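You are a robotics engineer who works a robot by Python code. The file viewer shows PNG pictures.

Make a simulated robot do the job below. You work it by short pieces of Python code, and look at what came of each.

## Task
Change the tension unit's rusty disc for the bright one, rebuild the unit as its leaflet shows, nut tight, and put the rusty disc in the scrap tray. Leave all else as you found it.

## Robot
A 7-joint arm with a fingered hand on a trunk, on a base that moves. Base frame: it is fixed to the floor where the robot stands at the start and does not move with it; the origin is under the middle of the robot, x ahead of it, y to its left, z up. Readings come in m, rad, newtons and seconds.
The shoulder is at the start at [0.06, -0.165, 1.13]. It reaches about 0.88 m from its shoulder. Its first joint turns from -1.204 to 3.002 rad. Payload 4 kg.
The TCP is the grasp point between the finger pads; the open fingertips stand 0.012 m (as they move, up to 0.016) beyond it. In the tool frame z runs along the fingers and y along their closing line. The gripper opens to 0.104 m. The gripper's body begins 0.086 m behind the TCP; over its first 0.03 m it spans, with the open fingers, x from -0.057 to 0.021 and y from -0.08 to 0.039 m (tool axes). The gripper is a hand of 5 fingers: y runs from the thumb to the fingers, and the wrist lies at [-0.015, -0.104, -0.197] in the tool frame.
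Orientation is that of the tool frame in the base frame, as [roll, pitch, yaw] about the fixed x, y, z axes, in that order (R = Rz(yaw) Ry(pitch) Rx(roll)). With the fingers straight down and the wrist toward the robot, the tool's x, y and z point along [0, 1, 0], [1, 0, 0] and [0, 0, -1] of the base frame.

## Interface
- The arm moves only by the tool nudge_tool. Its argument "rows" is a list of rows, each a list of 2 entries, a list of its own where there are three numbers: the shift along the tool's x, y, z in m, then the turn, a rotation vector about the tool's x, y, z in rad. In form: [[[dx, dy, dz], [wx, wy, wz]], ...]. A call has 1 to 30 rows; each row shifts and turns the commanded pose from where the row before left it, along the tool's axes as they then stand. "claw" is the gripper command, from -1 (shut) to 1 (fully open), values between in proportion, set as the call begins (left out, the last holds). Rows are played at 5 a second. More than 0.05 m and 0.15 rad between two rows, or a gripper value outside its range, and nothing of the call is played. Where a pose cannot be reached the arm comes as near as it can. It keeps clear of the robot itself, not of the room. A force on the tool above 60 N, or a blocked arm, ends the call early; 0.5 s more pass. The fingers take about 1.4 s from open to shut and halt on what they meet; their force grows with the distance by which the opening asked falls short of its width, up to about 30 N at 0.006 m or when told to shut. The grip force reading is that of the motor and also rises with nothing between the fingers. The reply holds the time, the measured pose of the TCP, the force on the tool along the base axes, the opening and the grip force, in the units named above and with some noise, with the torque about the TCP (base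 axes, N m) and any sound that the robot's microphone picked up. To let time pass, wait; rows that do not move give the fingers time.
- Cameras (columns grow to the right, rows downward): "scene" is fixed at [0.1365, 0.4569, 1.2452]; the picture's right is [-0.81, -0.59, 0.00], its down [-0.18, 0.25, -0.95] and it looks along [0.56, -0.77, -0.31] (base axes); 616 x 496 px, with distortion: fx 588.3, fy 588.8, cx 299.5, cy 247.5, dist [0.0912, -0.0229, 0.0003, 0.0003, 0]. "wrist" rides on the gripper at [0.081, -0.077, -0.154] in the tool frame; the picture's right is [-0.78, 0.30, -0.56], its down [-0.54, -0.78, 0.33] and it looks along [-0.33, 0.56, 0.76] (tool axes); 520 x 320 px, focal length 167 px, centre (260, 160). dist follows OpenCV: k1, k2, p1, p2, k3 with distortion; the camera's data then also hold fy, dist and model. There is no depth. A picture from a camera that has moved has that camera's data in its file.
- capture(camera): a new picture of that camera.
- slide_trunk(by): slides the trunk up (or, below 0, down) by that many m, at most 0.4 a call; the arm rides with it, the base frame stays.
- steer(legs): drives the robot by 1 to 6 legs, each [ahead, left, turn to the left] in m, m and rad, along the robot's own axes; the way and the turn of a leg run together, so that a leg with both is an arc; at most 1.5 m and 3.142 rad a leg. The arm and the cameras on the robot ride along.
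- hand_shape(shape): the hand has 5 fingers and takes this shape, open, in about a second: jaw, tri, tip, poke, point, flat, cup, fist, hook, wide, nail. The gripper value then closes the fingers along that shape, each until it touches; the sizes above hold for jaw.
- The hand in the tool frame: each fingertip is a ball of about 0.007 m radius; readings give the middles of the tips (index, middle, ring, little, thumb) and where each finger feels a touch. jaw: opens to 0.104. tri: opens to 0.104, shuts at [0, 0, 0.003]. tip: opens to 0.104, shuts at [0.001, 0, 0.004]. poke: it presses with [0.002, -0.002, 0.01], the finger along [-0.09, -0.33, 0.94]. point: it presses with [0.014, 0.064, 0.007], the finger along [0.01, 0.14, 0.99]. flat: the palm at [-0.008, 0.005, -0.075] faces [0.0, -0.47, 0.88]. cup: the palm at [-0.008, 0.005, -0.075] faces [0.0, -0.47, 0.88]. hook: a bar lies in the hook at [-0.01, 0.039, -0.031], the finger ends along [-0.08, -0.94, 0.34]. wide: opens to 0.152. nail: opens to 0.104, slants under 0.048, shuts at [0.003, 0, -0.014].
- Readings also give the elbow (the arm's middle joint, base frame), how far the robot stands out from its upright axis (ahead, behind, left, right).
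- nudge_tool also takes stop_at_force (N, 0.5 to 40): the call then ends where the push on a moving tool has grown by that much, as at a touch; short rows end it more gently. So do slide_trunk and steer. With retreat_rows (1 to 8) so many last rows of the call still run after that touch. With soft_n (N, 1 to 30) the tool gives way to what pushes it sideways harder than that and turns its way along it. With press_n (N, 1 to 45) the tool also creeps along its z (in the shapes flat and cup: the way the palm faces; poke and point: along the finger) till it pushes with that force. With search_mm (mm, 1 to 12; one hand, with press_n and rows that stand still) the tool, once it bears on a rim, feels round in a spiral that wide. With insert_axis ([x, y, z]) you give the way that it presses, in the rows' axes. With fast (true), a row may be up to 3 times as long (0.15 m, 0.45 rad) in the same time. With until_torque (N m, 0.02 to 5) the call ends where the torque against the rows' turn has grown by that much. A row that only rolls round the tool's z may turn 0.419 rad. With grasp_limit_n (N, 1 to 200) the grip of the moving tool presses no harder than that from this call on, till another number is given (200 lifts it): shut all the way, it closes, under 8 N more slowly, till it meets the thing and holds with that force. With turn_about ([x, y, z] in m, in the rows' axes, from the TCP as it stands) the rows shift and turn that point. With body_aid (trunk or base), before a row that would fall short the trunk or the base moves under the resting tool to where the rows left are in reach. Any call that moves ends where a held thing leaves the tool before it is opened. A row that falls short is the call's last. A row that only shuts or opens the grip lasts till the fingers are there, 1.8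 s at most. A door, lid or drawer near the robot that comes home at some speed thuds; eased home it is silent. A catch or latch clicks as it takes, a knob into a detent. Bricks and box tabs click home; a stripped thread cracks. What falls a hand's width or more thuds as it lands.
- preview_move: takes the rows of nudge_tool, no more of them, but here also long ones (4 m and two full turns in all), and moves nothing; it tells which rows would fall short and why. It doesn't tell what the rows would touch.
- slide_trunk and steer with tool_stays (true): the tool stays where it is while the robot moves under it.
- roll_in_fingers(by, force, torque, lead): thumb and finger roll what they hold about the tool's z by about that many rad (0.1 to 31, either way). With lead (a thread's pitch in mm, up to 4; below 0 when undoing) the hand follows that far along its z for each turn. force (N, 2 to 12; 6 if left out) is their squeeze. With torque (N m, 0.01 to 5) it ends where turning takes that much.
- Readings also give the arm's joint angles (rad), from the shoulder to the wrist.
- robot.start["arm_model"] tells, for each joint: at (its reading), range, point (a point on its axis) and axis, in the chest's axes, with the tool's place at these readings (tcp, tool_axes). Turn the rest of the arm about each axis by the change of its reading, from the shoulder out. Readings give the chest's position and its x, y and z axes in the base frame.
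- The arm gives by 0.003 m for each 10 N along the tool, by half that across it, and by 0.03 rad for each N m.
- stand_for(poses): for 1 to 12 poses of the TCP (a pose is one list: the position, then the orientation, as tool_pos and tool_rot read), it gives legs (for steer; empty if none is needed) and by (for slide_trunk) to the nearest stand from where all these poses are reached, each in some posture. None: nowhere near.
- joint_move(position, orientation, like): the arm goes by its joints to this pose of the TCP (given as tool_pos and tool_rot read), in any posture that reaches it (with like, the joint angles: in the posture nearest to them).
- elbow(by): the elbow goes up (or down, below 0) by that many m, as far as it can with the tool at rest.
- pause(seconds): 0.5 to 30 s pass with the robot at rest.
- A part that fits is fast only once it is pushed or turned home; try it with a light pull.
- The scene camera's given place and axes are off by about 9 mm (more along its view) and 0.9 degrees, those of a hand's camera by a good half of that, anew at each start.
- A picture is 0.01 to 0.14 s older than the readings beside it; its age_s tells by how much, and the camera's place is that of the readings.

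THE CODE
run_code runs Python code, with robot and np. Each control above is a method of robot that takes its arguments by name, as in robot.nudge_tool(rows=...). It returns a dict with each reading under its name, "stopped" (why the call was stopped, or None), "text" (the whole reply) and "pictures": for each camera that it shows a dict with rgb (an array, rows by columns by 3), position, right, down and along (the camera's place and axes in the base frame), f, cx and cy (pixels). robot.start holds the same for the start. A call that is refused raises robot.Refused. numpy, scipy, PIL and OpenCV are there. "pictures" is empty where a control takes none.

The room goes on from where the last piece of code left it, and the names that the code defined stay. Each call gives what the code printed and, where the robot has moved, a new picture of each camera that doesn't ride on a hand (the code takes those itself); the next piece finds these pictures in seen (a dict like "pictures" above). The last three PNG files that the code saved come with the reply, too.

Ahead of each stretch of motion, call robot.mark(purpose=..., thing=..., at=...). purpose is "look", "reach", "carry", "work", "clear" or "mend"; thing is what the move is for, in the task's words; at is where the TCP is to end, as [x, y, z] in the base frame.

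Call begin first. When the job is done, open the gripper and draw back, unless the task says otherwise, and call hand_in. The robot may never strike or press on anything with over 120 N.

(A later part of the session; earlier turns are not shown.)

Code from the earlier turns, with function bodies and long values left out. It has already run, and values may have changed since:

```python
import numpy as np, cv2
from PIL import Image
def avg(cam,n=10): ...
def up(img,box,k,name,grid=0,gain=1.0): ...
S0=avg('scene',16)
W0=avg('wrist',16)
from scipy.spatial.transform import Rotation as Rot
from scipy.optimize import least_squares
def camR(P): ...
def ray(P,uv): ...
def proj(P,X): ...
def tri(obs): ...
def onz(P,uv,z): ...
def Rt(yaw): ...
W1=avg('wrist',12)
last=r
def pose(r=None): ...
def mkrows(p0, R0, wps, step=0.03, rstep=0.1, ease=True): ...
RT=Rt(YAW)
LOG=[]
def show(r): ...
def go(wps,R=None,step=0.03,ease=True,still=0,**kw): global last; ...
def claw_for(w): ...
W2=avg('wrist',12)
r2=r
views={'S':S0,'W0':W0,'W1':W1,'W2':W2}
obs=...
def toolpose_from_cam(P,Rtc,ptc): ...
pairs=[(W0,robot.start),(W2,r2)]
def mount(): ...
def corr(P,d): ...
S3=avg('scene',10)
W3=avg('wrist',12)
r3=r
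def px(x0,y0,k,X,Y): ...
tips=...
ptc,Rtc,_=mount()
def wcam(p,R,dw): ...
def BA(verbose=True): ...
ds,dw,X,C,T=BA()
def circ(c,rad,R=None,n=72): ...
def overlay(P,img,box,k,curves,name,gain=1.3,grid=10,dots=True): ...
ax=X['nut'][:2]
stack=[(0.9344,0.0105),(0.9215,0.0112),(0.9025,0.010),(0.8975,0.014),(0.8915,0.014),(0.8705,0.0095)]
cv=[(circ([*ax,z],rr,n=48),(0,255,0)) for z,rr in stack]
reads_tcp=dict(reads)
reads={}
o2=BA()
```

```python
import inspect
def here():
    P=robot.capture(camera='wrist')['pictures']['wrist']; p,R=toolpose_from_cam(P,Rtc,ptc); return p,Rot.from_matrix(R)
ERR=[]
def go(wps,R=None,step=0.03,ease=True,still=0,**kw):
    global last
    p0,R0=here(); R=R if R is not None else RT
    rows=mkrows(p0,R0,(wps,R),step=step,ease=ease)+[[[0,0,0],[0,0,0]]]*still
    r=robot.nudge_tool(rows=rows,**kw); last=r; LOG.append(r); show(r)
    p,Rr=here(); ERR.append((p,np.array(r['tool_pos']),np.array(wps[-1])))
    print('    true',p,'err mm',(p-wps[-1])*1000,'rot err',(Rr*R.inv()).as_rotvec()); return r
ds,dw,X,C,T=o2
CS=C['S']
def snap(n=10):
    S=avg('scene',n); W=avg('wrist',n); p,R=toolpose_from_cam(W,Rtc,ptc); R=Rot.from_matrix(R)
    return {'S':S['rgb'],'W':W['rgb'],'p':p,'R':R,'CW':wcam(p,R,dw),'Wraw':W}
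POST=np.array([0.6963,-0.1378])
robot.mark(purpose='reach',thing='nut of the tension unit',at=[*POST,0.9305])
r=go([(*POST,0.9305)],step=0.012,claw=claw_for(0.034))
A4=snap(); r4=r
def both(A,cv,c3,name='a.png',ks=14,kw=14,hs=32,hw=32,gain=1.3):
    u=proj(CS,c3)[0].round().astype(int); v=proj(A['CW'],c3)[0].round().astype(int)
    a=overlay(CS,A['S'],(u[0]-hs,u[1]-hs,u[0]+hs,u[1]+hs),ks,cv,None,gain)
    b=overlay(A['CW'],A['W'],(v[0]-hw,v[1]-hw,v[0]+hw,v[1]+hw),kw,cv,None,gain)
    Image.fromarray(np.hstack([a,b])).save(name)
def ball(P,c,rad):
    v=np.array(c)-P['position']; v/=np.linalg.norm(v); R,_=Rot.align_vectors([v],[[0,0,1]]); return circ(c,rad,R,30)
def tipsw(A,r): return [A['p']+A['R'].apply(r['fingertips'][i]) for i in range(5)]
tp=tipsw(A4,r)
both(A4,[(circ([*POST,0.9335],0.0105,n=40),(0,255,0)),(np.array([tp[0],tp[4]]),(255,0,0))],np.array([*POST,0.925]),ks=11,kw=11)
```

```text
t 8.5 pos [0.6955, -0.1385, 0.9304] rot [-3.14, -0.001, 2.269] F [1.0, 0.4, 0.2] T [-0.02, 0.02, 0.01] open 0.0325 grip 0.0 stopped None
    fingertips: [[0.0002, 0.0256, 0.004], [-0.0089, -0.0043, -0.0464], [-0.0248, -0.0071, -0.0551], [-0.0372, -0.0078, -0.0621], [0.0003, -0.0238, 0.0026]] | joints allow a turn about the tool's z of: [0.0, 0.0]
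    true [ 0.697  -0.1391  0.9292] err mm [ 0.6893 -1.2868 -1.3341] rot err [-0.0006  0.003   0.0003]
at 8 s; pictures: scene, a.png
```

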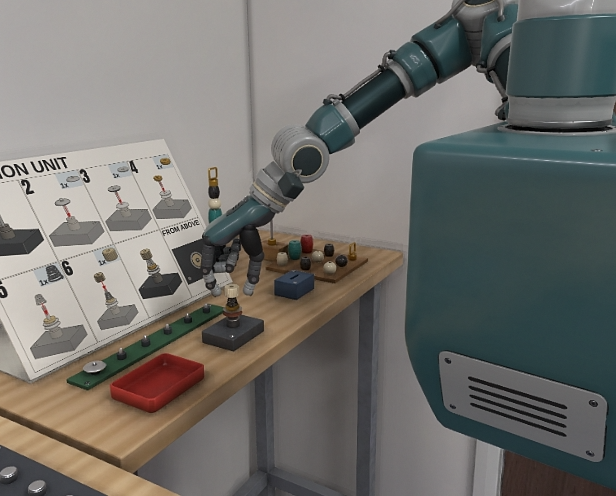

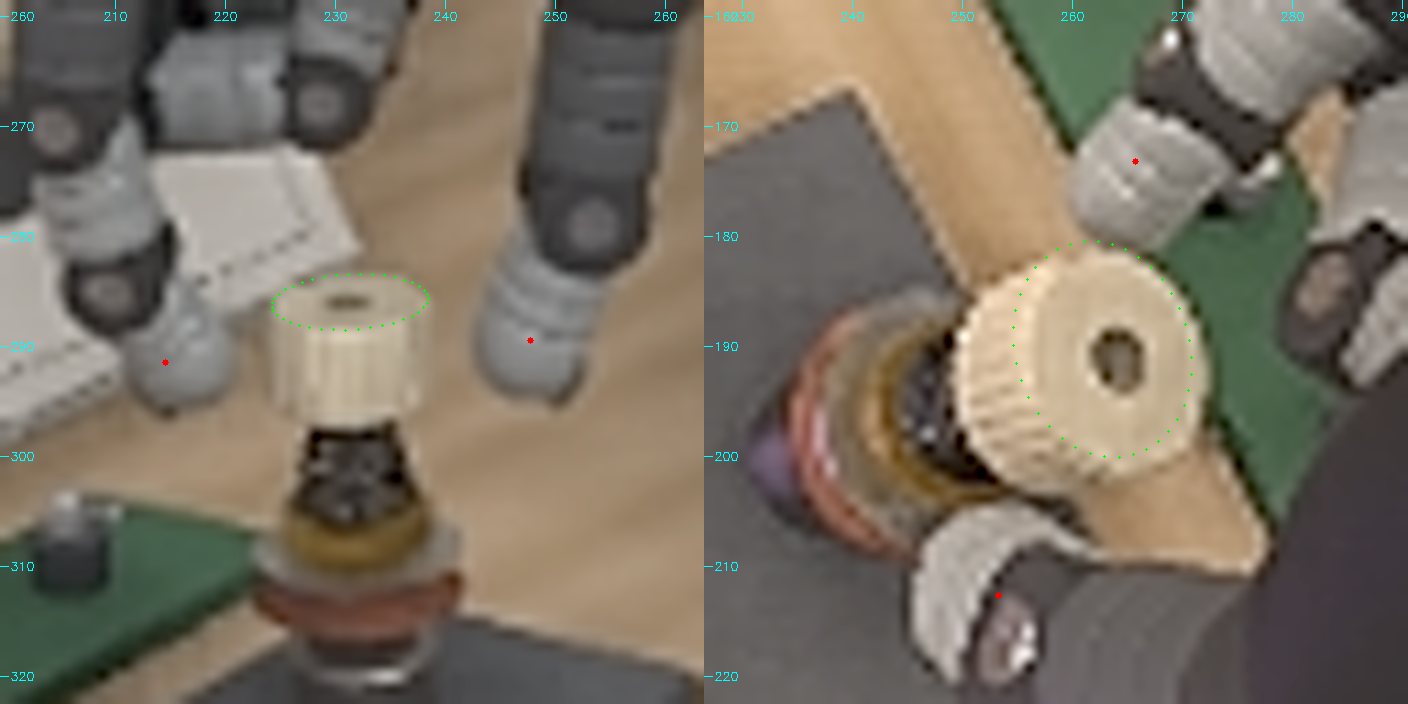

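```python
# hand mask in the wrist picture
HM=np.zeros((320,520),np.uint8)
cv2.fillPoly(HM,[np.array([(252,150),(280,132),(312,118),(345,120),(380,145),(450,192),(520,196),(520,320),(385,320),(340,245),(285,258),(228,268),(228,200),(240,170)])],255)
def hp(img):
    g=cv2.cvtColor(img,cv2.COLOR_RGB2GRAY).astype(np.float32); g=np.log(g+20)
    return cv2.GaussianBlur(g,(0,0),0.8)-cv2.GaussianBlur(g,(0,0),4)
KF={'W2':{'W':W2['rgb'],'CW':C['W2']},'W3':{'W':W3['rgb'],'CW':C['W3']},'W4':A4}
ZT=0.852
ex=(X['p1']-X['p6']); ex[2]=0; ex/=np.linalg.norm(ex); nx=np.array([ex[1],-ex[0],0])
LN=-nx*np.cos(np.radians(30))+np.array([0,0,np.sin(np.radians(30))]); LP=X['leaf']
def surf(P,uv):
    o,v=ray(P,uv)
    t=(ZT-o[2])/v[2] if v[2]<0 else 9; tl=((LP-o)@LN)/(v@LN)
    if 0<tl<t:
        Q=o+tl*v
        if 0.005<(Q-LP)@ex<0.41 and Q[2]<1.1: return Q,LN
        return None
    Q=o+t*v
    if -0.2<(Q-X['p6'])@nx<0.06 and -0.3<(Q-X['p6'])@ex<0.32: return Q,np.array([0,0,1.])
    return None
def detect(A,n=150):
    h=hp(A['W']); m=cv2.erode(255-HM,np.ones((13,13),np.uint8)); m[:8]=0;m[-8:]=0;m[:,:8]=0;m[:,-8:]=0
    c=cv2.goodFeaturesToTrack(h,400,0.004,7,mask=m,blockSize=7)[:,0]
    out=[]
    for uv in c:
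        s=surf(A['CW'],uv)
        if s is None: continue
        Q,N=s
        if N[2]==1:
            ok=True
            for cc in [np.array([*POST,z]) for z in (0.88,0.9,0.92,0.935)]:
                if np.linalg.norm(proj(A['CW'],cc)[0]-uv)<19: ok=False
            for i in range(1,7):
                if np.linalg.norm(proj(A['CW'],X['p%d'%i]-[0,0,0.008])[0]-uv)<14: ok=False
            if not ok: continue
        out.append({'X':Q,'N':N,'uv':uv.astype(float)})
    return out[:n]
from scipy.ndimage import map_coordinates
def match(f,href,Cref,h,Cn,hw=6):
    # warp the reference patch into the new view by the local plane, then shift it
    u0=proj(Cn,f['X'])[0]
    if not(hw+4<u0[0]<516-hw and hw+4<u0[1]<316-hw): return None
    if HM[int(u0[1])-hw:int(u0[1])+hw+1,int(u0[0])-hw:int(u0[0])+hw+1].any(): return None
    g=np.mgrid[-hw:hw+1,-hw:hw+1].reshape(2,-1)[::-1].T.astype(float)
    d=np.c_[(u0+g-[260,160])/167.1,np.ones(len(g))]@camR(Cn).T; o=Cn['position']
    Q=o+d*(((f['X']-o)@f['N'])/(d@f['N']))[:,None]
    ur=proj(Cref,Q); ur+=f['uv']-proj(Cref,f['X'])[0]
    t=map_coordinates(href,ur.T[::-1],order=3,prefilter=False,mode='nearest'); w=np.exp(-(g**2).sum(1)/(2*(hw*.7)**2))
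    t=t-(t*w).sum()/w.sum()
    best=None
    for sx in range(-3,4):
        for sy in range(-3,4):
            s=map_coordinates(h,(u0+g+[sx,sy]).T[::-1],order=1,mode='nearest'); s=s-(s*w).sum()/w.sum()
            c=(s*t*w).sum()/np.sqrt((s*s*w).sum()*(t*t*w).sum()+1e-12)
            if best is None or c>best[0]: best=(c,np.array([sx,sy],float))
    sh=best[1]
    for it in range(8):
        q=u0+g+sh; F=lambda dq: map_coordinates(h,(q+dq).T[::-1],order=3,prefilter=False,mode='nearest')
        s=F([0,0]); J=np.c_[(F([.25,0])-F([-.25,0]))*2,(F([0,.25])-F([0,-.25]))*2,-t,-np.ones(len(t))]
        sol=np.linalg.lstsq(J*np.sqrt(w)[:,None],-s*np.sqrt(w),rcond=None)[0]; sh=sh+np.clip(sol[:2],-.7,.7)
        if np.abs(sol[:2]).max()<0.005: break
    s=s-(s*w).sum()/w.sum(); c=(s*t*w).sum()/np.sqrt((s*s*w).sum()*(t*t*w).sum()+1e-12)
    if c<0.9 or np.abs(sh).max()>4.5: return None
    return u0+sh
from scipy.ndimage import spline_filter
for k,A in KF.items(): A['h']=spline_filter(hp(A['W']),3)
FE=detect(KF['W3'],140)
for f in FE: f['ref']='W3'; f['obs']={'W3':f['uv']}
for k in('W2','W4'):
    for f in FE:
        m=match(f,KF['W3']['h'],KF['W3']['CW'],KF[k]['h'],KF[k]['CW'])
        if m is not None: f['obs'][k]=m
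print(len(FE),sum('W2' in f['obs'] for f in FE),sum('W4' in f['obs'] for f in FE))
im=up(W3['rgb'],(0,0,520,320),2,None)
for f in FE: cv2.circle(im,tuple(((f['uv']+.5)*2).astype(int).tolist()),3,(0,255,0) if len(f['obs'])==3 else (255,0,0),-1)
Image.fromarray(im).save('a.png')
```

```text
97 71 79
at 8 s; pictures: a.png
```

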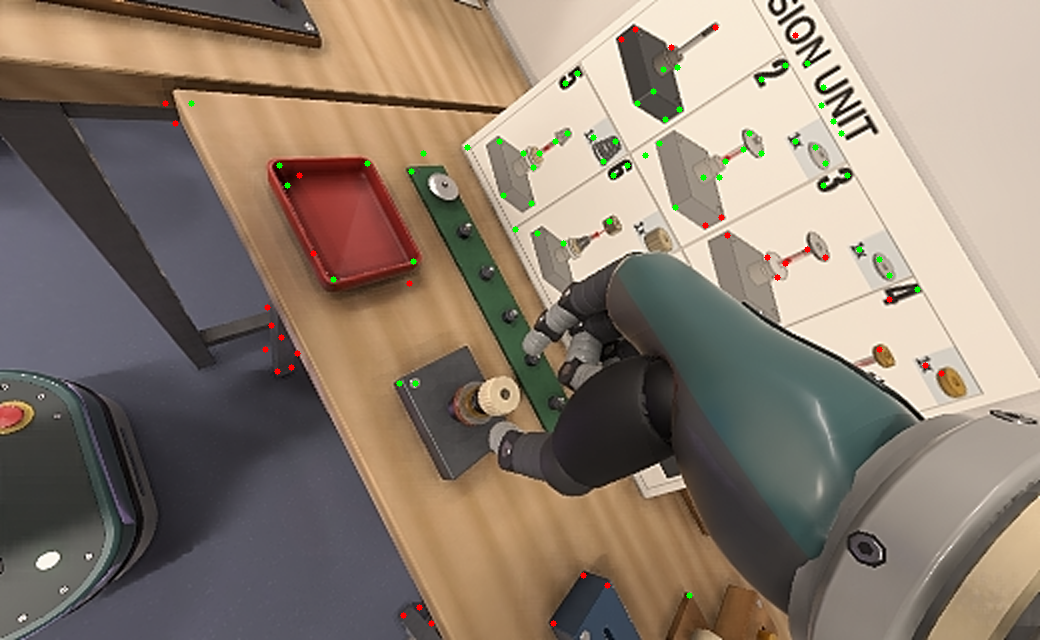

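```python
up(A4['W'],(200,140,290,250),9,'a.png',10,1.3)
up(A4['W'],(195,65,285,165),10,'b.png',10,1.3)
KF['W0']={'W':W0['rgb'],'CW':C['W0']}; KF['W1']={'W':W1['rgb'],'CW':C['W1']}
for k in('W0','W1'): KF[k]['h']=spline_filter(hp(KF[k]['W']),3)
def hps(img):
    g=cv2.cvtColor(img,cv2.COLOR_RGB2GRAY).astype(np.float32); g=np.log(g+20)
    return spline_filter(cv2.GaussianBlur(g,(0,0),0.8)-cv2.GaussianBlur(g,(0,0),4),3)
hS=hps(S0['rgb'])
# leaflet features: detected in the scene picture's plane as well
def surfL(P,uv):
    o,v=ray(P,uv); return o+v*((LP-o)@LN)/(v@LN)
m=np.zeros((496,616),np.uint8); cv2.fillPoly(m,[np.array([(8,168),(158,146),(222,278),(36,368),(8,320)])],255)
cs=cv2.goodFeaturesToTrack(hp(S0['rgb']),120,0.01,7,mask=m,blockSize=7)[:,0]
FL=[{'X':surfL(CS,uv),'N':LN,'uv':uv.astype(float),'obs':{}} for uv in cs]
for k,A in KF.items():
    dd=[]
    for f in FL:
        mm=match(f,hS,CS,A['h'],A['CW'])
        if mm is not None: f['obs'][k]=mm; dd.append(mm-proj(A['CW'],f['X'])[0])
    print(k,len(dd),np.mean(dd,0) if dd else None,np.std(dd,0) if dd else None)
```

```text
W2 46 [2.0496 2.1549] [0.3635 0.4361]
W3 55 [2.1892 2.5762] [0.417  0.6237]
W4 37 [2.3161 3.5617] [0.6452 0.5315]
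W0 16 [0.9302 0.8087] [0.5423 0.2768]
W1 35 [1.5412 1.067 ] [0.9183 0.3168]
at 8 s; pictures: a.png, b.png
```

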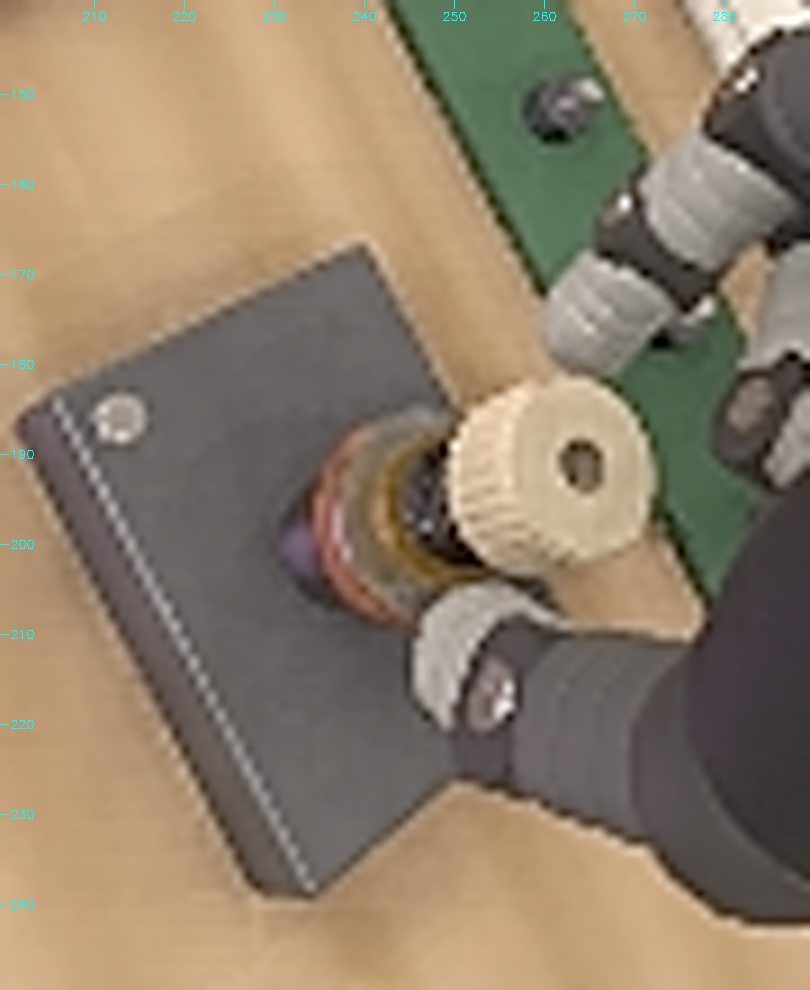

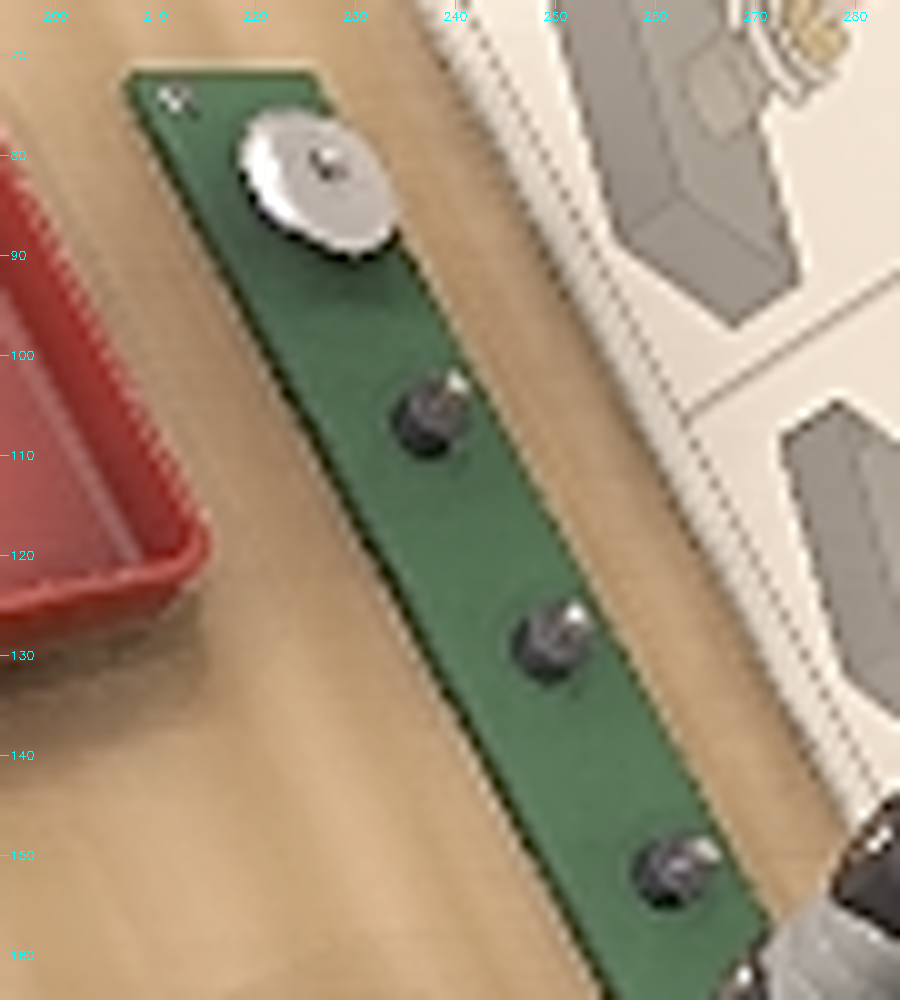

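```python
views['W4']=A4['Wraw']; reads_tcp['W4']=r4
obs['W4']={'nut':px(200,140,9,581,465),'scA':px(200,140,9,120,418),'blt':px(200,140,9,362,240),'flt':px(200,140,9,54,394),'flb':px(200,140,9,13,428),'frt':px(200,140,9,316,898),'frb':px(200,140,9,254,892),
 'p1':px(195,65,10,326,157),'p2':px(195,65,10,457,382),'p3':px(195,65,10,576,613),'p4':px(195,65,10,706,850),'rsc':px(195,65,10,175,100)}
tips+=[('S','W4',[0.0002,0.0245,0.004],(215.4,291.1)),('S','W4',[0.0002,-0.0243,0.003],(247.7,289.8)),('W4','W4',[0.0002,0.0245,0.004],px(200,140,9,592,322)),('W4','W4',[0.0002,-0.0243,0.003],px(200,140,9,480,652))]
def meanpose(k):
    p1,R1=toolpose_from_cam(views[k],Rtc,ptc); p2,R2=pose(reads_tcp[k])
    return (p1+p2)/2,Rot.concatenate([Rot.from_matrix(R1),R2]).mean()
links=[('W2','W3',np.array([0.031,0.0233,-0.065])),('W3','W4',np.array([0.6963-0.6951,-0.1378+0.1357,0.9305-0.9568]))]
def rays(P,uv):
    K=np.array([[P['f'],0,P['cx']],[0,P.get('fy',P['f']),P['cy']],[0,0,1.]]); d=np.array(P.get('dist',np.zeros(5)),float)
    x=cv2.undistortPoints(np.array(uv,float)[:,None],K,d)[:,0]; return np.c_[x,np.ones(len(x))]@camR(P).T
def BA2(x0=None,verbose=True):
    names=sorted({k for v in obs.values() for k in v}); wv=[k for k in views if k!='S']
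    names=[n for n in names if sum(n in o for o in obs.values())>1]
    X0=np.array([X[n] if n in X else tri([(views[v],o[n]) for v,o in obs.items() if n in o])[0] for n in names])
    MP={k:meanpose(k) for k in wv}; UV=np.array([f['uv'] for f in FL]); nv=len(wv)
    IDX={k:[i for i,f in enumerate(FL) if k in f['obs']] for k in wv}; OB={k:np.array([FL[i]['obs'][k] for i in IDX[k]]) for k in wv}
    def unpack(x):
        ds,dw,dl=x[:6],x[6:12],x[12:15]; dv=x[15:15+6*nv].reshape(-1,6); Xs=x[15+6*nv:].reshape(-1,3)
        Cc={'S':corr(views['S'],ds)}; Tt={}
        for i,k in enumerate(wv):
            p,R=MP[k]; Tt[k]=(p+dv[i,:3],Rot.from_rotvec(dv[i,3:])*R); Cc[k]=wcam(*Tt[k],dw)
        N=Rot.from_rotvec(ex*dl[0]+np.array([0,0,dl[1]])).apply(LN); P0=LP+LN*dl[2]
        d=rays(Cc['S'],UV); o=Cc['S']['position']; Q=o+d*(((P0-o)@N)/(d@N))[:,None]
        return ds,dw,dv,dict(zip(names,Xs)),Cc,Tt,Q,N,P0
    def res(x):
        ds,dw,dv,X,C,T,Q,N,P0=unpack(x); r=[ds[:3]/0.008,ds[3:]/0.012,dw[:3]/0.004,dw[3:]/0.007,(dv[:,:3]/0.0005).ravel(),(dv[:,3:]/0.0015).ravel()]
        for v,o in obs.items():
            ns=[n for n in o if n in X]
            if ns: r.append(((proj(C[v],np.array([X[n] for n in ns]))-np.array([o[n] for n in ns]))/0.3).ravel())
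        for k in wv:
            if IDX[k]: r.append(((proj(C[k],Q[IDX[k]])-OB[k])/0.2).ravel())
        for v,wvv,t,uv in tips:
            p,R=T[wvv]; r.append((proj(C[v],p+R.apply(t))[0]-uv)/0.4)
        for a,b,d in links: r.append((T[b][0]-T[a][0]-d)/0.0005)
        pz=np.array([X['p%d'%i] for i in range(1,7)])
        r.append((pz[:,2]-pz[:,2].mean())/0.0001); r.append((np.diff(pz,2,axis=0)/0.0001).ravel())
        bz=np.array([X[n][2] for n in('flt','blt','brt','frt')]); r.append((bz-bz.mean())/0.0003)
        r.append((X['flt']-X['flb'])[:2]/0.0003); r.append((X['frt']-X['frb'])[:2]/0.0003)
        r.append(((X['flt']+X['blt']+X['brt']+X['frt'])/4-X['nut'])[:2]/0.0003)
        return np.concatenate(r)
    s=least_squares(res,np.r_[ds,dw,np.zeros(3+6*nv),X0.ravel()],loss='soft_l1',x_scale=0.001)
    out=unpack(s.x); dv=out[2]; Xn=out[3]; Cc=out[4]; Tt=out[5]; Q=out[6]
    if verbose:
        print('cost',s.cost,len(s.fun),'ds',out[0],'dw',out[1],'leaf',s.x[12:15])
        for k,d in zip(wv,dv): print(k,Tt[k][0],Tt[k][1].as_euler('xyz'),d*1000,len(IDX[k]),np.std(proj(Cc[k],Q[IDX[k]])-OB[k]) if IDX[k] else None)
        for n in names: print(n,Xn[n])
        for v,wvv,t,uv in tips:
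            p,R=Tt[wvv]; print(v,wvv,proj(Cc[v],p+R.apply(t))[0]-uv)
    return out
def adopt(out):
    global ds,dw,X,C,T,LN,LP,CS
    ds,dw,_,X,C,T,Q,LN,LP=out; CS=C['S']
    for f,q in zip(FL,Q): f['X']=q; f['N']=LN
    for k in KF: KF[k]['CW']=C[k]
adopt(BA2(verbose=False))
for k,A in KF.items():
    for f in FL:
        f['obs'].pop(k,None); mm=match(f,hS,CS,A['h'],A['CW'])
        if mm is not None: f['obs'][k]=mm
adopt(BA2())
```

```text
cost 117.99373343651038 694 ds [-0.0018  0.002  -0.0108  0.0149  0.0068  0.0123] dw [-0.0019 -0.0022  0.0072 -0.0095  0.0037  0.0037] leaf [ 0.0003 -0.0007  0.0002]
W0 [ 0.3473 -0.3908  1.1038] [-3.1415 -0.001   1.5716] [ 0.0873 -0.2168  0.058  -0.7643 -1.0091  0.2346] 16 0.12223952173877052
W1 [ 0.5316 -0.3903  1.1035] [-3.1397 -0.002   1.5714] [-0.1322 -0.0318  0.1906  0.5972 -0.9372  1.2625] 36 0.09250976681657185
W2 [ 0.6643 -0.1609  1.0205] [-3.1389 -0.001   2.2673] [ 0.0593 -0.5358 -0.5734 -0.7527  0.6555 -1.354 ] 44 0.0753467838610092
W3 [ 0.6954 -0.1366  0.9564] [-3.1394 -0.0016  2.2686] [ 0.5038  0.2299  0.0818 -0.3401  0.2037 -1.1823] 52 0.09763808075181535
W4 [ 0.6957 -0.1383  0.9298] [-3.1391 -0.0014  2.2693] [-0.5246  0.5256  0.0603 -0.1102  0.4645  0.1527] 59 0.1106573750749259
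blt [ 0.7218 -0.0968  0.8699]
brt [ 0.7284 -0.1746  0.8699]
flb [ 0.6644 -0.1023  0.8519]
flt [ 0.6645 -0.1025  0.8699]
frb [ 0.6713 -0.18    0.8518]
frt [ 0.6715 -0.18    0.8701]
leaf [ 0.8498 -0.3054  0.8577]
nut [ 0.6965 -0.1385  0.9336]
p1 [0.7691 0.0532 0.8704]
p2 [0.7731 0.0077 0.8704]
p3 [ 0.7772 -0.0378  0.8704]
p4 [ 0.7812 -0.0834  0.8704]
p5 [ 0.7852 -0.1289  0.8704]
p6 [ 0.7892 -0.1744  0.8704]
rbr [ 0.8121 -0.2026  0.8552]
rsc [0.7539 0.0758 0.8566]
scA [ 0.672  -0.1086  0.8709]
scB [ 0.7214 -0.1681  0.8703]
S W2 [-0.3683 -0.0848]
S W2 [-0.3677 -0.6294]
W2 W2 [-0.1172 -0.9488]
W2 W2 [0.0033 0.3587]
S W3 [0.233  0.7958]
S W3 [-0.2915  0.0773]
W3 W3 [0.2889 0.0507]
W3 W3 [-0.4075  0.419 ]
S W4 [-0.3479  0.4601]
S W4 [ 0.2855 -0.1835]
W4 W4 [ 0.0592 -1.3592]
W4 W4 [-0.0078  1.48  ]
at 8 s; pictures: none, as the robot has not moved
```

```python
robot.mark(purpose='work',thing='nut of the tension unit',at=[0.696,-0.138,0.932])
r=robot.roll_in_fingers(by=-12.6,lead=-1.0); last=r; print(r['text'])
def track(A,r=None,p0=None,R0=None,verbose=True):
    h=spline_filter(hp(A['W']),3); A['h']=h
    p,R=A['p'],A['R']
    if r is not None:
        p2,R2=pose(r); p=(p+p2)/2; R=Rot.concatenate([R,R2]).mean()
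    pp,Rp=p,R
    for it in range(2):
        Cw=wcam(p,R,dw); Q=[];U=[]; A['m']={}
        for i,f in enumerate(FL):
            mm=match(f,hS,CS,h,Cw)
            if mm is not None: Q.append(f['X']); U.append(mm); A['m'][i]=mm
        Q=np.array(Q);U=np.array(U)
        def res(x): return np.r_[((proj(wcam(pp+x[:3],Rot.from_rotvec(x[3:])*Rp,dw),Q)-U)/0.15).ravel(),x[:3]/0.0006,x[3:]/0.001]
        s=least_squares(res,np.zeros(6),loss='soft_l1',x_scale=0.001); p=pp+s.x[:3]; R=Rot.from_rotvec(s.x[3:])*Rp
    A['p'],A['R'],A['CW']=p,R,wcam(p,R,dw)
    if verbose: print('track',p,R.as_euler('xyz'),'n',len(Q),'rms',round(float(np.std(s.fun[:-6])*0.15),3),'vs readings mm',s.x[:3]*1000)
    return A
POST=X['nut'][:2].copy()
A5=track(snap(),r); r5=r
both(A5,[(circ([*POST,0.9336],0.0105,n=40),(0,255,0))],np.array([*POST,0.925]),ks=11,kw=11)
```

```text
time_s: 11.9
tool_pos: [0.696, -0.138, 0.9305]
tool_rot: [3.141, -0.001, 2.269]
force: [0.3, -0.1, 0.2]
mean force: [1.16, 0.63, 0.23]
torque: [-0.02, -0.02, 0.01]
opening: 0.0186
grasp_force: 9.0
shape: tip
fingertips: [[-0.0003, 0.0163, 0.0034], [-0.0082, -0.0019, -0.0587], [-0.0256, -0.0037, -0.0652], [-0.0364, -0.0044, -0.0708], [-0.001, -0.0152, 0.0012]]
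touch: [[0.0007, 0.0128, 0.0034], -, -, -, [-0.0001, -0.0104, 0.0018]]
joint angles: [-0.74, 2.361, 0.475, 2.033, 1.735, -0.344, 0.298]
elbow: [0.4222, -0.3968, 1.3011]
trunk travel left (down, up): [-0.625, 0.285]
robot x, y, heading: [0.1859, -0.0001, 0.0]
stands out: [0.569, 0.24, 0.24, 0.482]
chest position: [0.1873, -0.0027, 1.1296]
chest axes: [[1.0, -0.0004, -0.0023], [0.0004, 1.0, 0.0028], [0.0023, -0.0028, 1.0]]
fingers rolled: 0.0
strokes: 0
stopped: the wrist has no room to roll
track [ 0.6962 -0.1383  0.9299] [-3.1408 -0.0011  2.2692] n 59 rms 0.111 vs readings mm [-0.5453 -0.0532 -0.0107]
at 12 s; pictures: scene, a.png
```

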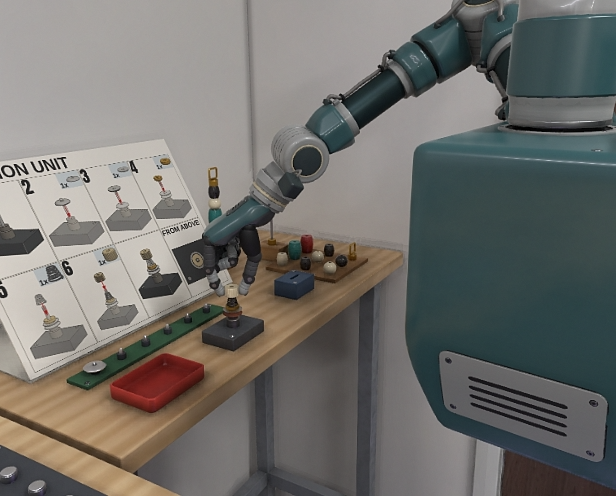

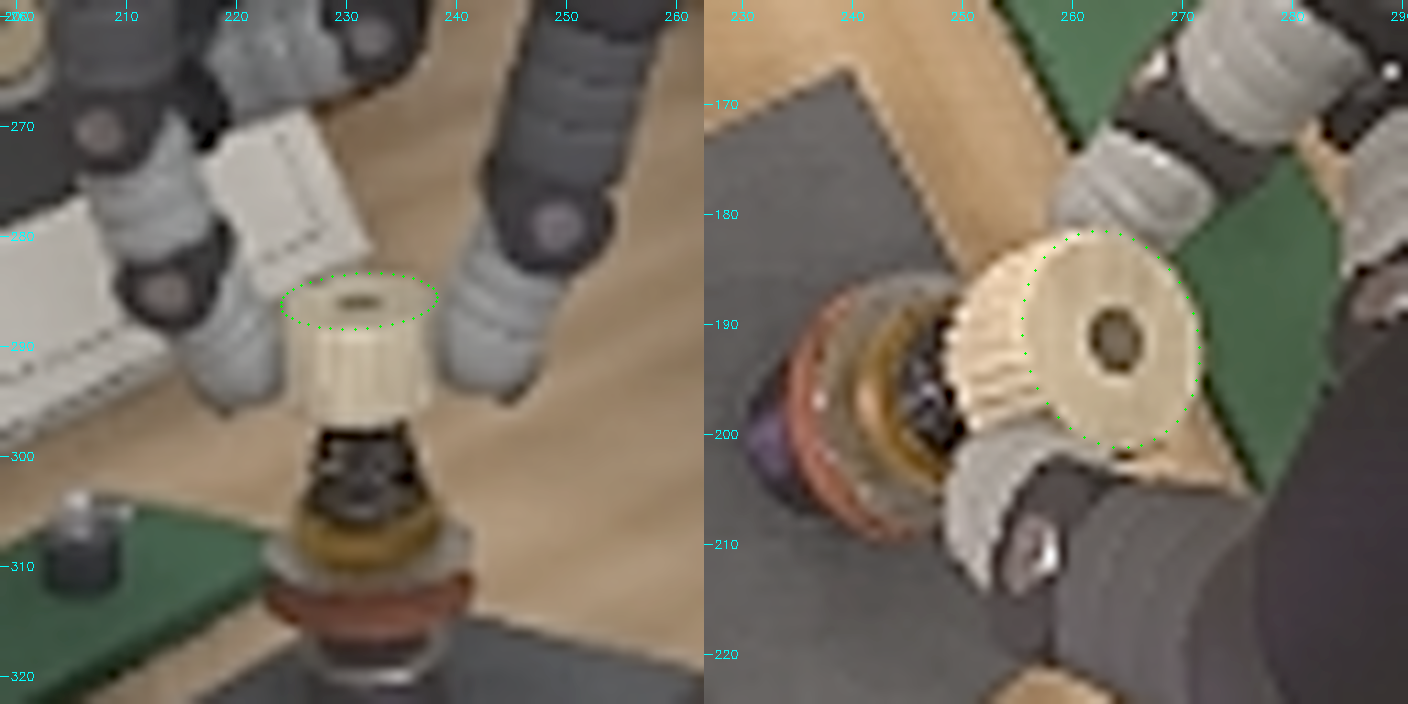

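```python
for a in (0.15,-0.15):
    for n in (2,6,12):
        print(a*n,robot.preview_move(rows=[[[0,0,0],[0,0,a]]]*n)['text'].split('fingertips')[0])
M=robot.start['arm_model']; at=np.array(M['at']); PT=np.array(M['point']); AX=np.array(M['axis']); RNG=np.array(M['range'])
def fk(q):
    R=np.eye(3); t=np.zeros(3); pts=[]
    for i in range(7):
        pts.append(R@PT[i]+t)
        Ri=Rot.from_rotvec(AX[i]/np.linalg.norm(AX[i])*(q[i]-at[i])).as_matrix(); ti=PT[i]-Ri@PT[i]
        t=R@ti+t; R=R@Ri
    return R@np.array(M['tcp'])+t, R@np.array(M['tool_axes']).T, np.array(pts)
q=np.array(r['joint angles']); p,R,pts=fk(q); ch=np.array(r['chest position']); print(p+ch,Rot.from_matrix(R).as_euler('xyz')); print(pts+ch)
for L in LOG: print(L['joint angles'],L['elbow'])
```

```text
0.3 every row is in reach

0.8999999999999999 every row is in reach

1.7999999999999998 would fall short: row 12 (row 12: joint 1, 2 at its end (1 is at the shoulder); short by 0.002 m and 0.052 rad; another posture of the arm reaches the last pose; with body_aid the robot looks for a place from which the rows are in reach)

-0.3 every row is in reach

-0.8999999999999999 every row is in reach

-1.7999999999999998 every row is in reach

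[ 0.6963 -0.1349  0.9316] [-3.1394  0.0045  2.2684]
[[ 0.247  -0.0936  1.1299]
 [ 0.2469 -0.1636  1.1302]
 [ 0.2958 -0.2351  1.1839]
 [ 0.4273 -0.3956  1.3021]
 [ 0.5019 -0.3436  1.251 ]
 [ 0.6256 -0.2125  1.1291]
 [ 0.651  -0.1915  1.085 ]]
[-0.457, 2.218, 0.485, 2.094, 2.002, -0.604, 0.079] [0.3553, -0.4341, 1.3121]
[-0.663, 2.374, 0.464, 2.037, 1.878, -0.377, 0.201] [0.4138, -0.396, 1.3168]
[-0.738, 2.358, 0.475, 2.035, 1.737, -0.346, 0.295] [0.4222, -0.3968, 1.3011]
at 12 s; pictures: scene
```

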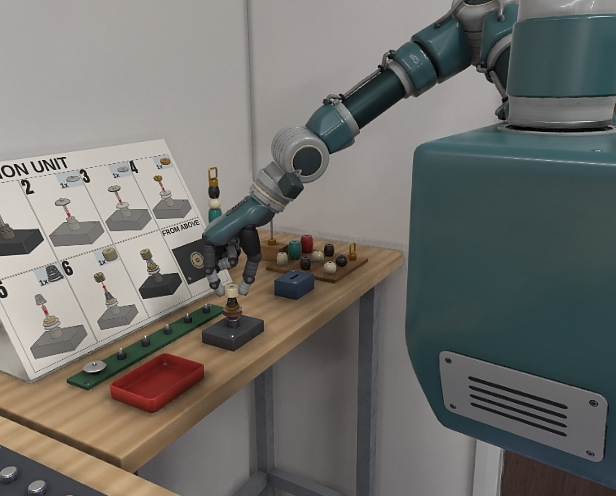

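```python
def jac(q):
    p,R,_=fk(q); J=np.zeros((6,7))
    for i in range(7):
        d=np.zeros(7); d[i]=1e-5; p2,R2,_=fk(q+d); J[:3,i]=(p2-p)/1e-5; J[3:,i]=Rot.from_matrix(R2@R.T).as_rotvec()/1e-5
    return J
def ik(q,pt,Rt_,n=30):
    q=q.copy()
    for _ in range(n):
        p,R,_=fk(q); e=np.r_[pt-p,Rot.from_matrix(Rt_@R.T).as_rotvec()]
        if np.abs(e).max()<1e-6: break
        q+=np.linalg.pinv(jac(q))@e
    return q
for L in LOG:
    qq=np.array(L['joint angles']); J=jac(qq); print(np.linalg.pinv(J)@np.array([0,0,0,0,0,-0.1745]), np.linalg.svd(J)[1])
p,R,pts=fk(q); qq=q.copy(); prev=None
for i in range(40):
    J=jac(qq); nv_=np.linalg.svd(J)[2][-1]
    if prev is None:
        if fk(qq+1e-3*nv_)[2][3][2]>fk(qq)[2][3][2]: nv_=-nv_
    elif nv_@prev<0: nv_=-nv_
    prev=nv_; qq=ik(qq+0.1*nv_,p,R)
    if i%3==0: print(qq,fk(qq)[2][3]+ch,np.abs(np.linalg.pinv(jac(qq))@np.array([0,0,0,0,0,-0.1745])).max().round(3),np.linalg.svd(jac(qq))[1][-1].round(3))
```

```text
[ 0.0923  0.0882 -0.1143  0.0551 -0.1223  0.0897  0.3016] [1.8744 1.6994 1.0674 0.3112 0.1765 0.1374]
[ 0.1164  0.1546 -0.1764  0.0552 -0.1567  0.1501  0.3907] [1.8688 1.6953 1.1351 0.317  0.196  0.095 ]
[ 0.1118  0.1448 -0.1701  0.0558 -0.2579  0.1307  0.4911] [1.8669 1.6758 1.1796 0.3157 0.1943 0.0769]
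[-0.7711  2.3215  0.5281  2.033   1.6908 -0.3911  0.3168] [ 0.4261 -0.4047  1.2906] 0.482 0.082
[-0.8909  2.2135  0.7106  2.033   1.5924 -0.5307  0.3391] [ 0.4231 -0.4274  1.254 ] 0.414 0.102
[-1.0402  2.1331  0.9135  2.033   1.5256 -0.6539  0.3365] [ 0.4211 -0.4424  1.2192] 0.362 0.122
[-1.2076  2.0804  1.126   2.033   1.475  -0.7595  0.325 ] [ 0.4198 -0.4513  1.1877] 0.327 0.138
[-1.3847  2.051   1.3427  2.033   1.4329 -0.8529  0.3098] [ 0.4192 -0.456   1.1591] 0.303 0.152
[-1.5659  2.041   1.5609  2.033   1.3946 -0.94    0.2922] [ 0.4189 -0.4575  1.1319] 0.284 0.165
[-1.7474  2.0493  1.7792  2.033   1.3567 -1.0262  0.2717] [ 0.419  -0.4564  1.1048] 0.268 0.176
[-1.9251  2.0769  1.9962  2.033   1.3163 -1.117   0.247 ] [ 0.4194 -0.4523  1.0763] 0.253 0.187
[-2.0939  2.1274  2.2096  2.033   1.2699 -1.2177  0.2158] [ 0.4204 -0.444   1.045 ] 0.237 0.196
[-2.246   2.2057  2.4147  2.0329  1.2134 -1.3334  0.1745] [ 0.4221 -0.4298  1.0101] 0.221 0.192
[-2.3718  2.3153  2.6047  2.0329  1.1427 -1.4658  0.1189] [ 0.4249 -0.4072  0.9723] 0.203 0.187
[-2.4639  2.4529  2.7726  2.0329  1.0545 -1.6097  0.0454] [ 0.429  -0.3748  0.9347] 0.184 0.192
[-2.5219  2.6085  2.9173  2.0329  0.9477 -1.7545 -0.0478] [ 0.4343 -0.3333  0.902 ] 0.163 0.202
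[-2.5513  2.7707  3.0427  2.0328  0.8219 -1.889  -0.1614] [ 0.4404 -0.2858  0.878 ] 0.144 0.209
at 12 s; pictures: none, as the robot has not moved
```

```python
def crit(qq): return np.abs(np.linalg.pinv(jac(qq))@np.array([0,0,0,0,0,-0.1745])).max()
def room(qq,p,R):
    out=[]
    for sg in(1,-1):
        q2=qq.copy(); a=0; mx=0
        for i in range(18):
            Rn=R@Rot.from_rotvec([0,0,sg*0.1745*(i+1)]).as_matrix(); q3=ik(q2,p,Rn)
            st=np.abs(q3-q2).max()
            if st>0.35 or (q3<RNG[:,0]).any() or (q3>RNG[:,1]).any(): break
            q2=q3; a+=sg*0.1745; mx=max(mx,st)
        out.append((round(a,2),round(mx,2)))
    return out
for L in LOG:
    qq=np.array(L['joint angles']); pp,RR,_=fk(qq); print('check',room(qq,pp,RR))
qq=q.copy()
for d in np.arange(0.02,0.301,0.02):
    qq=ik(qq,p+[0,0,d],R)
    if round(d*100)%4==0: print(round(d,2),qq,fk(qq)[2][3]+ch-[0,0,d],round(crit(qq),3),room(qq,p+[0,0,d],R))
```

```text
check [(0.35, np.float64(0.34)), (-2.44, np.float64(0.29))]
check [(0, 0), (0, 0)]
check [(0, 0), (0, 0)]
0.04 [-0.6768  2.3159  0.5422  2.0256  1.8649 -0.4657  0.1936] [ 0.4095 -0.4058  1.2659] 0.376 [(0, 0), (-0.87, np.float64(0.35))]
0.08 [-0.6196  2.29    0.6041  2.0029  1.966  -0.5782  0.1278] [ 0.3954 -0.4111  1.2308] 0.319 [(0.17, np.float64(0.33)), (-1.4, np.float64(0.3))]
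0.12 [-0.5693  2.28    0.6619  1.965   2.0538 -0.6834  0.0798] [ 0.3847 -0.4128  1.1969] 0.284 [(0.35, np.float64(0.3)), (-1.75, np.float64(0.27))]
0.16 [-0.5265  2.2833  0.7161  1.9125  2.1324 -0.783   0.0415] [ 0.3767 -0.4115  1.1642] 0.259 [(0.52, np.float64(0.27)), (-1.75, np.float64(0.25))]
0.2 [-0.4911  2.298   0.7665  1.8458  2.2035 -0.8787  0.0084] [ 0.3712 -0.4075  1.1327] 0.24 [(0.52, np.float64(0.24)), (-1.75, np.float64(0.24))]
0.24 [-0.4628  2.323   0.8129  1.765   2.2677 -0.9717 -0.0219] [ 0.3677 -0.4011  1.1022] 0.224 [(0.52, np.float64(0.23)), (-1.57, np.float64(0.22))]
0.28 [-0.4412  2.3572  0.8551  1.6701  2.3254 -1.0635 -0.0512] [ 0.3662 -0.3922  1.0726] 0.211 [(0.52, np.float64(0.21)), (-1.4, np.float64(0.21))]
at 12 s; pictures: none, as the robot has not moved
```

```python
robot.mark(purpose='mend',thing='nut of the tension unit',at=[0.6965,-0.1385,0.9305])
r=robot.nudge_tool(rows=[[[0,0,0],[0,0,0]]],claw=claw_for(0.038)); show(r)
r=robot.slide_trunk(by=-0.15,tool_stays=True); last=r; print(r['text'])
A6=track(snap(),r); r6=r
both(A6,[(circ([*POST,0.9336],0.0105,n=40),(0,255,0))],np.array([*POST,0.925]),ks=11,kw=11)
```

```text
t 13.6 pos [0.6953, -0.1384, 0.9291] rot [-3.14, -0.001, 2.269] F [0.4, 0.2, -0.3] T [0.02, -0.01, -0.02] open 0.0375 grip 0.1 stopped None
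    mean force: [0.22, -0.12, 0.22] | fingertips: [[-0.0004, 0.0263, 0.0036], [-0.0076, -0.0029, -0.0485], [-0.0251, -0.0069, -0.0554], [-0.0373, -0.0078, -0.0625], [-0.0004, -0.0266, 0.0028]] | joints allow a turn about the tool's z of: [0.0, 0.0]
time_s: 16.3
tool_pos: [0.695, -0.1377, 0.9306]
tool_rot: [3.141, 0.005, 2.27]
force: [0.2, 0.0, 0.1]
torque: [-0.01, 0.0, -0.02]
opening: 0.0375
grasp_force: 0.0
shape: tip
fingertips: [[-0.0004, 0.0263, 0.0036], [-0.0076, -0.0029, -0.0485], [-0.0251, -0.0069, -0.0554], [-0.0372, -0.0085, -0.0628], [-0.0004, -0.0266, 0.0028]]
joint angles: [-0.534, 2.286, 0.698, 1.936, 2.101, -0.75, 0.059]
elbow: [0.3783, -0.4128, 1.1755]
trunk travel left (down, up): [-0.475, 0.435]
robot x, y, heading: [0.1859, -0.0001, 0.0]
stands out: [0.568, 0.24, 0.24, 0.498]
chest position: [0.187, -0.0028, 0.983]
chest axes: [[1.0, -0.0002, -0.002], [0.0002, 1.0, 0.0028], [0.002, -0.0028, 1.0]]
track [ 0.6959 -0.138   0.9309] [-3.1414  0.0063  2.2699] n 57 rms 0.106 vs readings mm [ 0.3748 -0.804   0.4346]
at 16 s; pictures: scene, a.png
```

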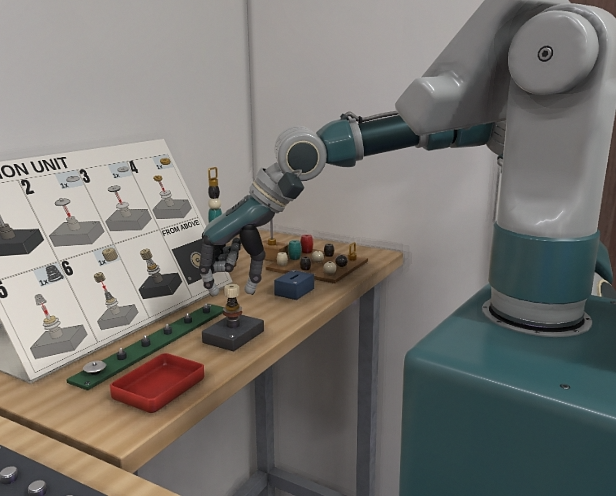

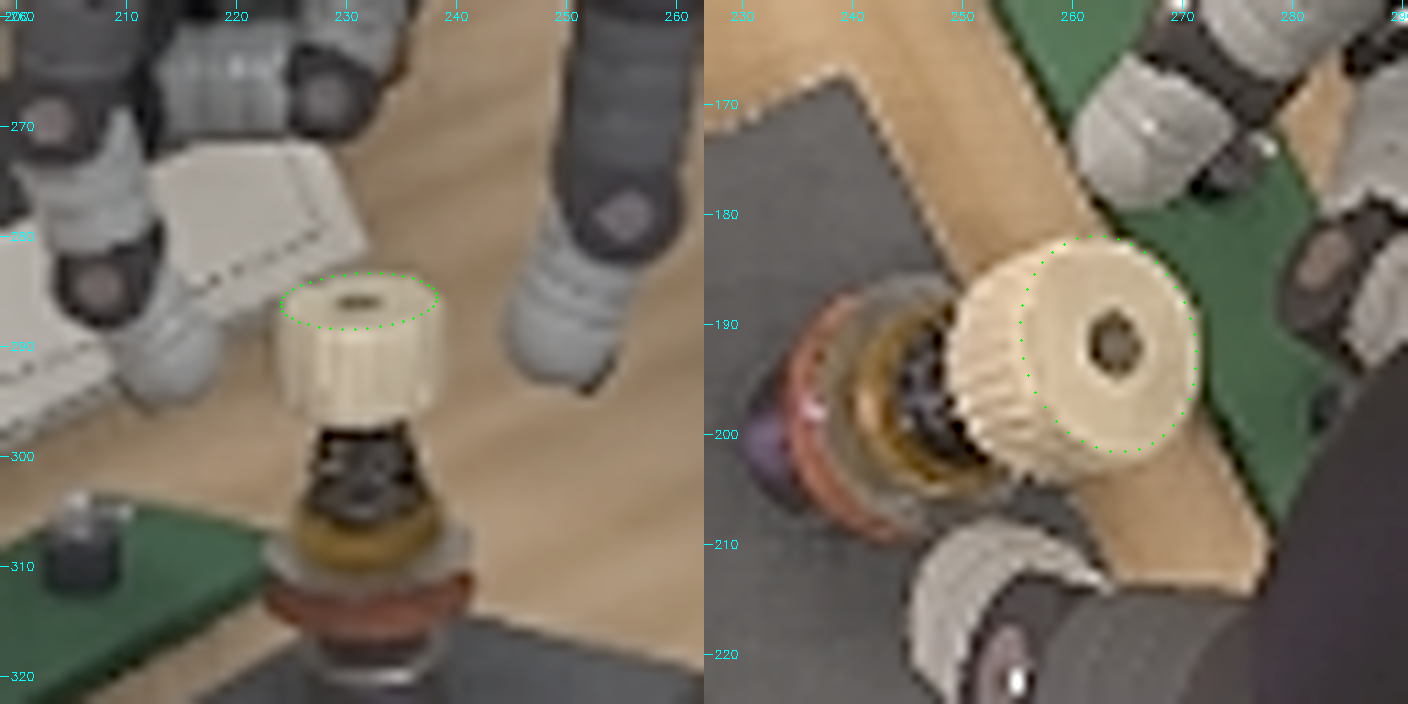

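```python
cur=[A6['p'].copy(),A6['R']]
def go(wps,R=None,step=0.03,ease=True,still=0,**kw):
    global last
    R=R if R is not None else RT
    rows=mkrows(cur[0],cur[1],(wps,R),step=step,ease=ease)+[[[0,0,0],[0,0,0]]]*still
    r=robot.nudge_tool(rows=rows,**kw); last=r; LOG.append(r); show(r)
    cur[0]=np.array(wps[-1],float); cur[1]=R; return r
def look(n=10,adopt_=True):
    A=track(snap(n),last); print('   vs aim mm',(A['p']-cur[0])*1000,'rot',(A['R']*cur[1].inv()).as_rotvec())
    if adopt_: cur[0]=A['p'].copy(); cur[1]=A['R']
    A['r']=last; ALL.append(A); return A
ALL=[]
robot.mark(purpose='work',thing='nut of the tension unit',at=[0.6965,-0.1385,0.932])
r=go([(*POST,0.9295)],claw=claw_for(0.027))
r=robot.roll_in_fingers(by=-12.6,lead=-1.0); last=r; print(r['text'])
A7=look()
both(A7,[(circ([*POST,0.9336],0.0105,n=40),(0,255,0))],np.array([*POST,0.925]),ks=11,kw=11)
```

```text
t 17.0 pos [0.6967, -0.1393, 0.928] rot [3.14, -0.005, 2.268] F [1.1, 0.2, -0.1] T [-0.04, 0.01, 0.01] open 0.027 grip 0.1 stopped None
    fingertips: [[0.0012, 0.018, 0.0032], [-0.0076, -0.0029, -0.0485], [-0.0251, -0.0069, -0.0554], [-0.0372, -0.0085, -0.0628], [0.0001, -0.0186, 0.0015]] | touch: [[0.0019, 0.0115, 0.0027], -, -, -, -] | joints allow a turn about the tool's z of: [1.745, -1.92]
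time_s: 82.1
tool_pos: [0.6981, -0.1375, 0.9302]
tool_rot: [3.12, 0.027, -2.441]
force: [0.8, 0.3, -0.9]
mean force: [-0.24, -0.21, -0.11]
torque: [0.0, -0.02, -0.02]
opening: 0.0292
grasp_force: 0.0
shape: tip
fingertips: [[0.001, 0.0214, 0.0036], [-0.0092, -0.0036, -0.0492], [-0.0244, -0.0072, -0.0555], [-0.0372, -0.0085, -0.0628], [0.0003, -0.0218, 0.0028]]
joint angles: [-1.08, 2.459, 1.19, 1.307, 2.608, -1.672, -1.67]
elbow: [0.4909, -0.364, 1.105]
trunk travel left (down, up): [-0.478, 0.432]
robot x, y, heading: [0.1859, -0.0001, 0.0]
stands out: [0.651, 0.24, 0.24, 0.445]
chest position: [0.188, -0.0031, 0.9825]
chest axes: [[1.0, -0.0002, -0.0029], [0.0002, 1.0, 0.0026], [0.0029, -0.0026, 1.0]]
fingers rolled: -9.948
strokes: 7
track [ 0.6968 -0.1371  0.9296] [ 3.1209  0.026  -2.4404] n 6 rms 0.122 vs readings mm [-0.2323 -0.0518 -0.511 ]
   vs aim mm [0.289  1.3774 0.1453] rot [ 0.0204 -0.0308  1.574 ]
at 82 s; pictures: scene, a.png
```

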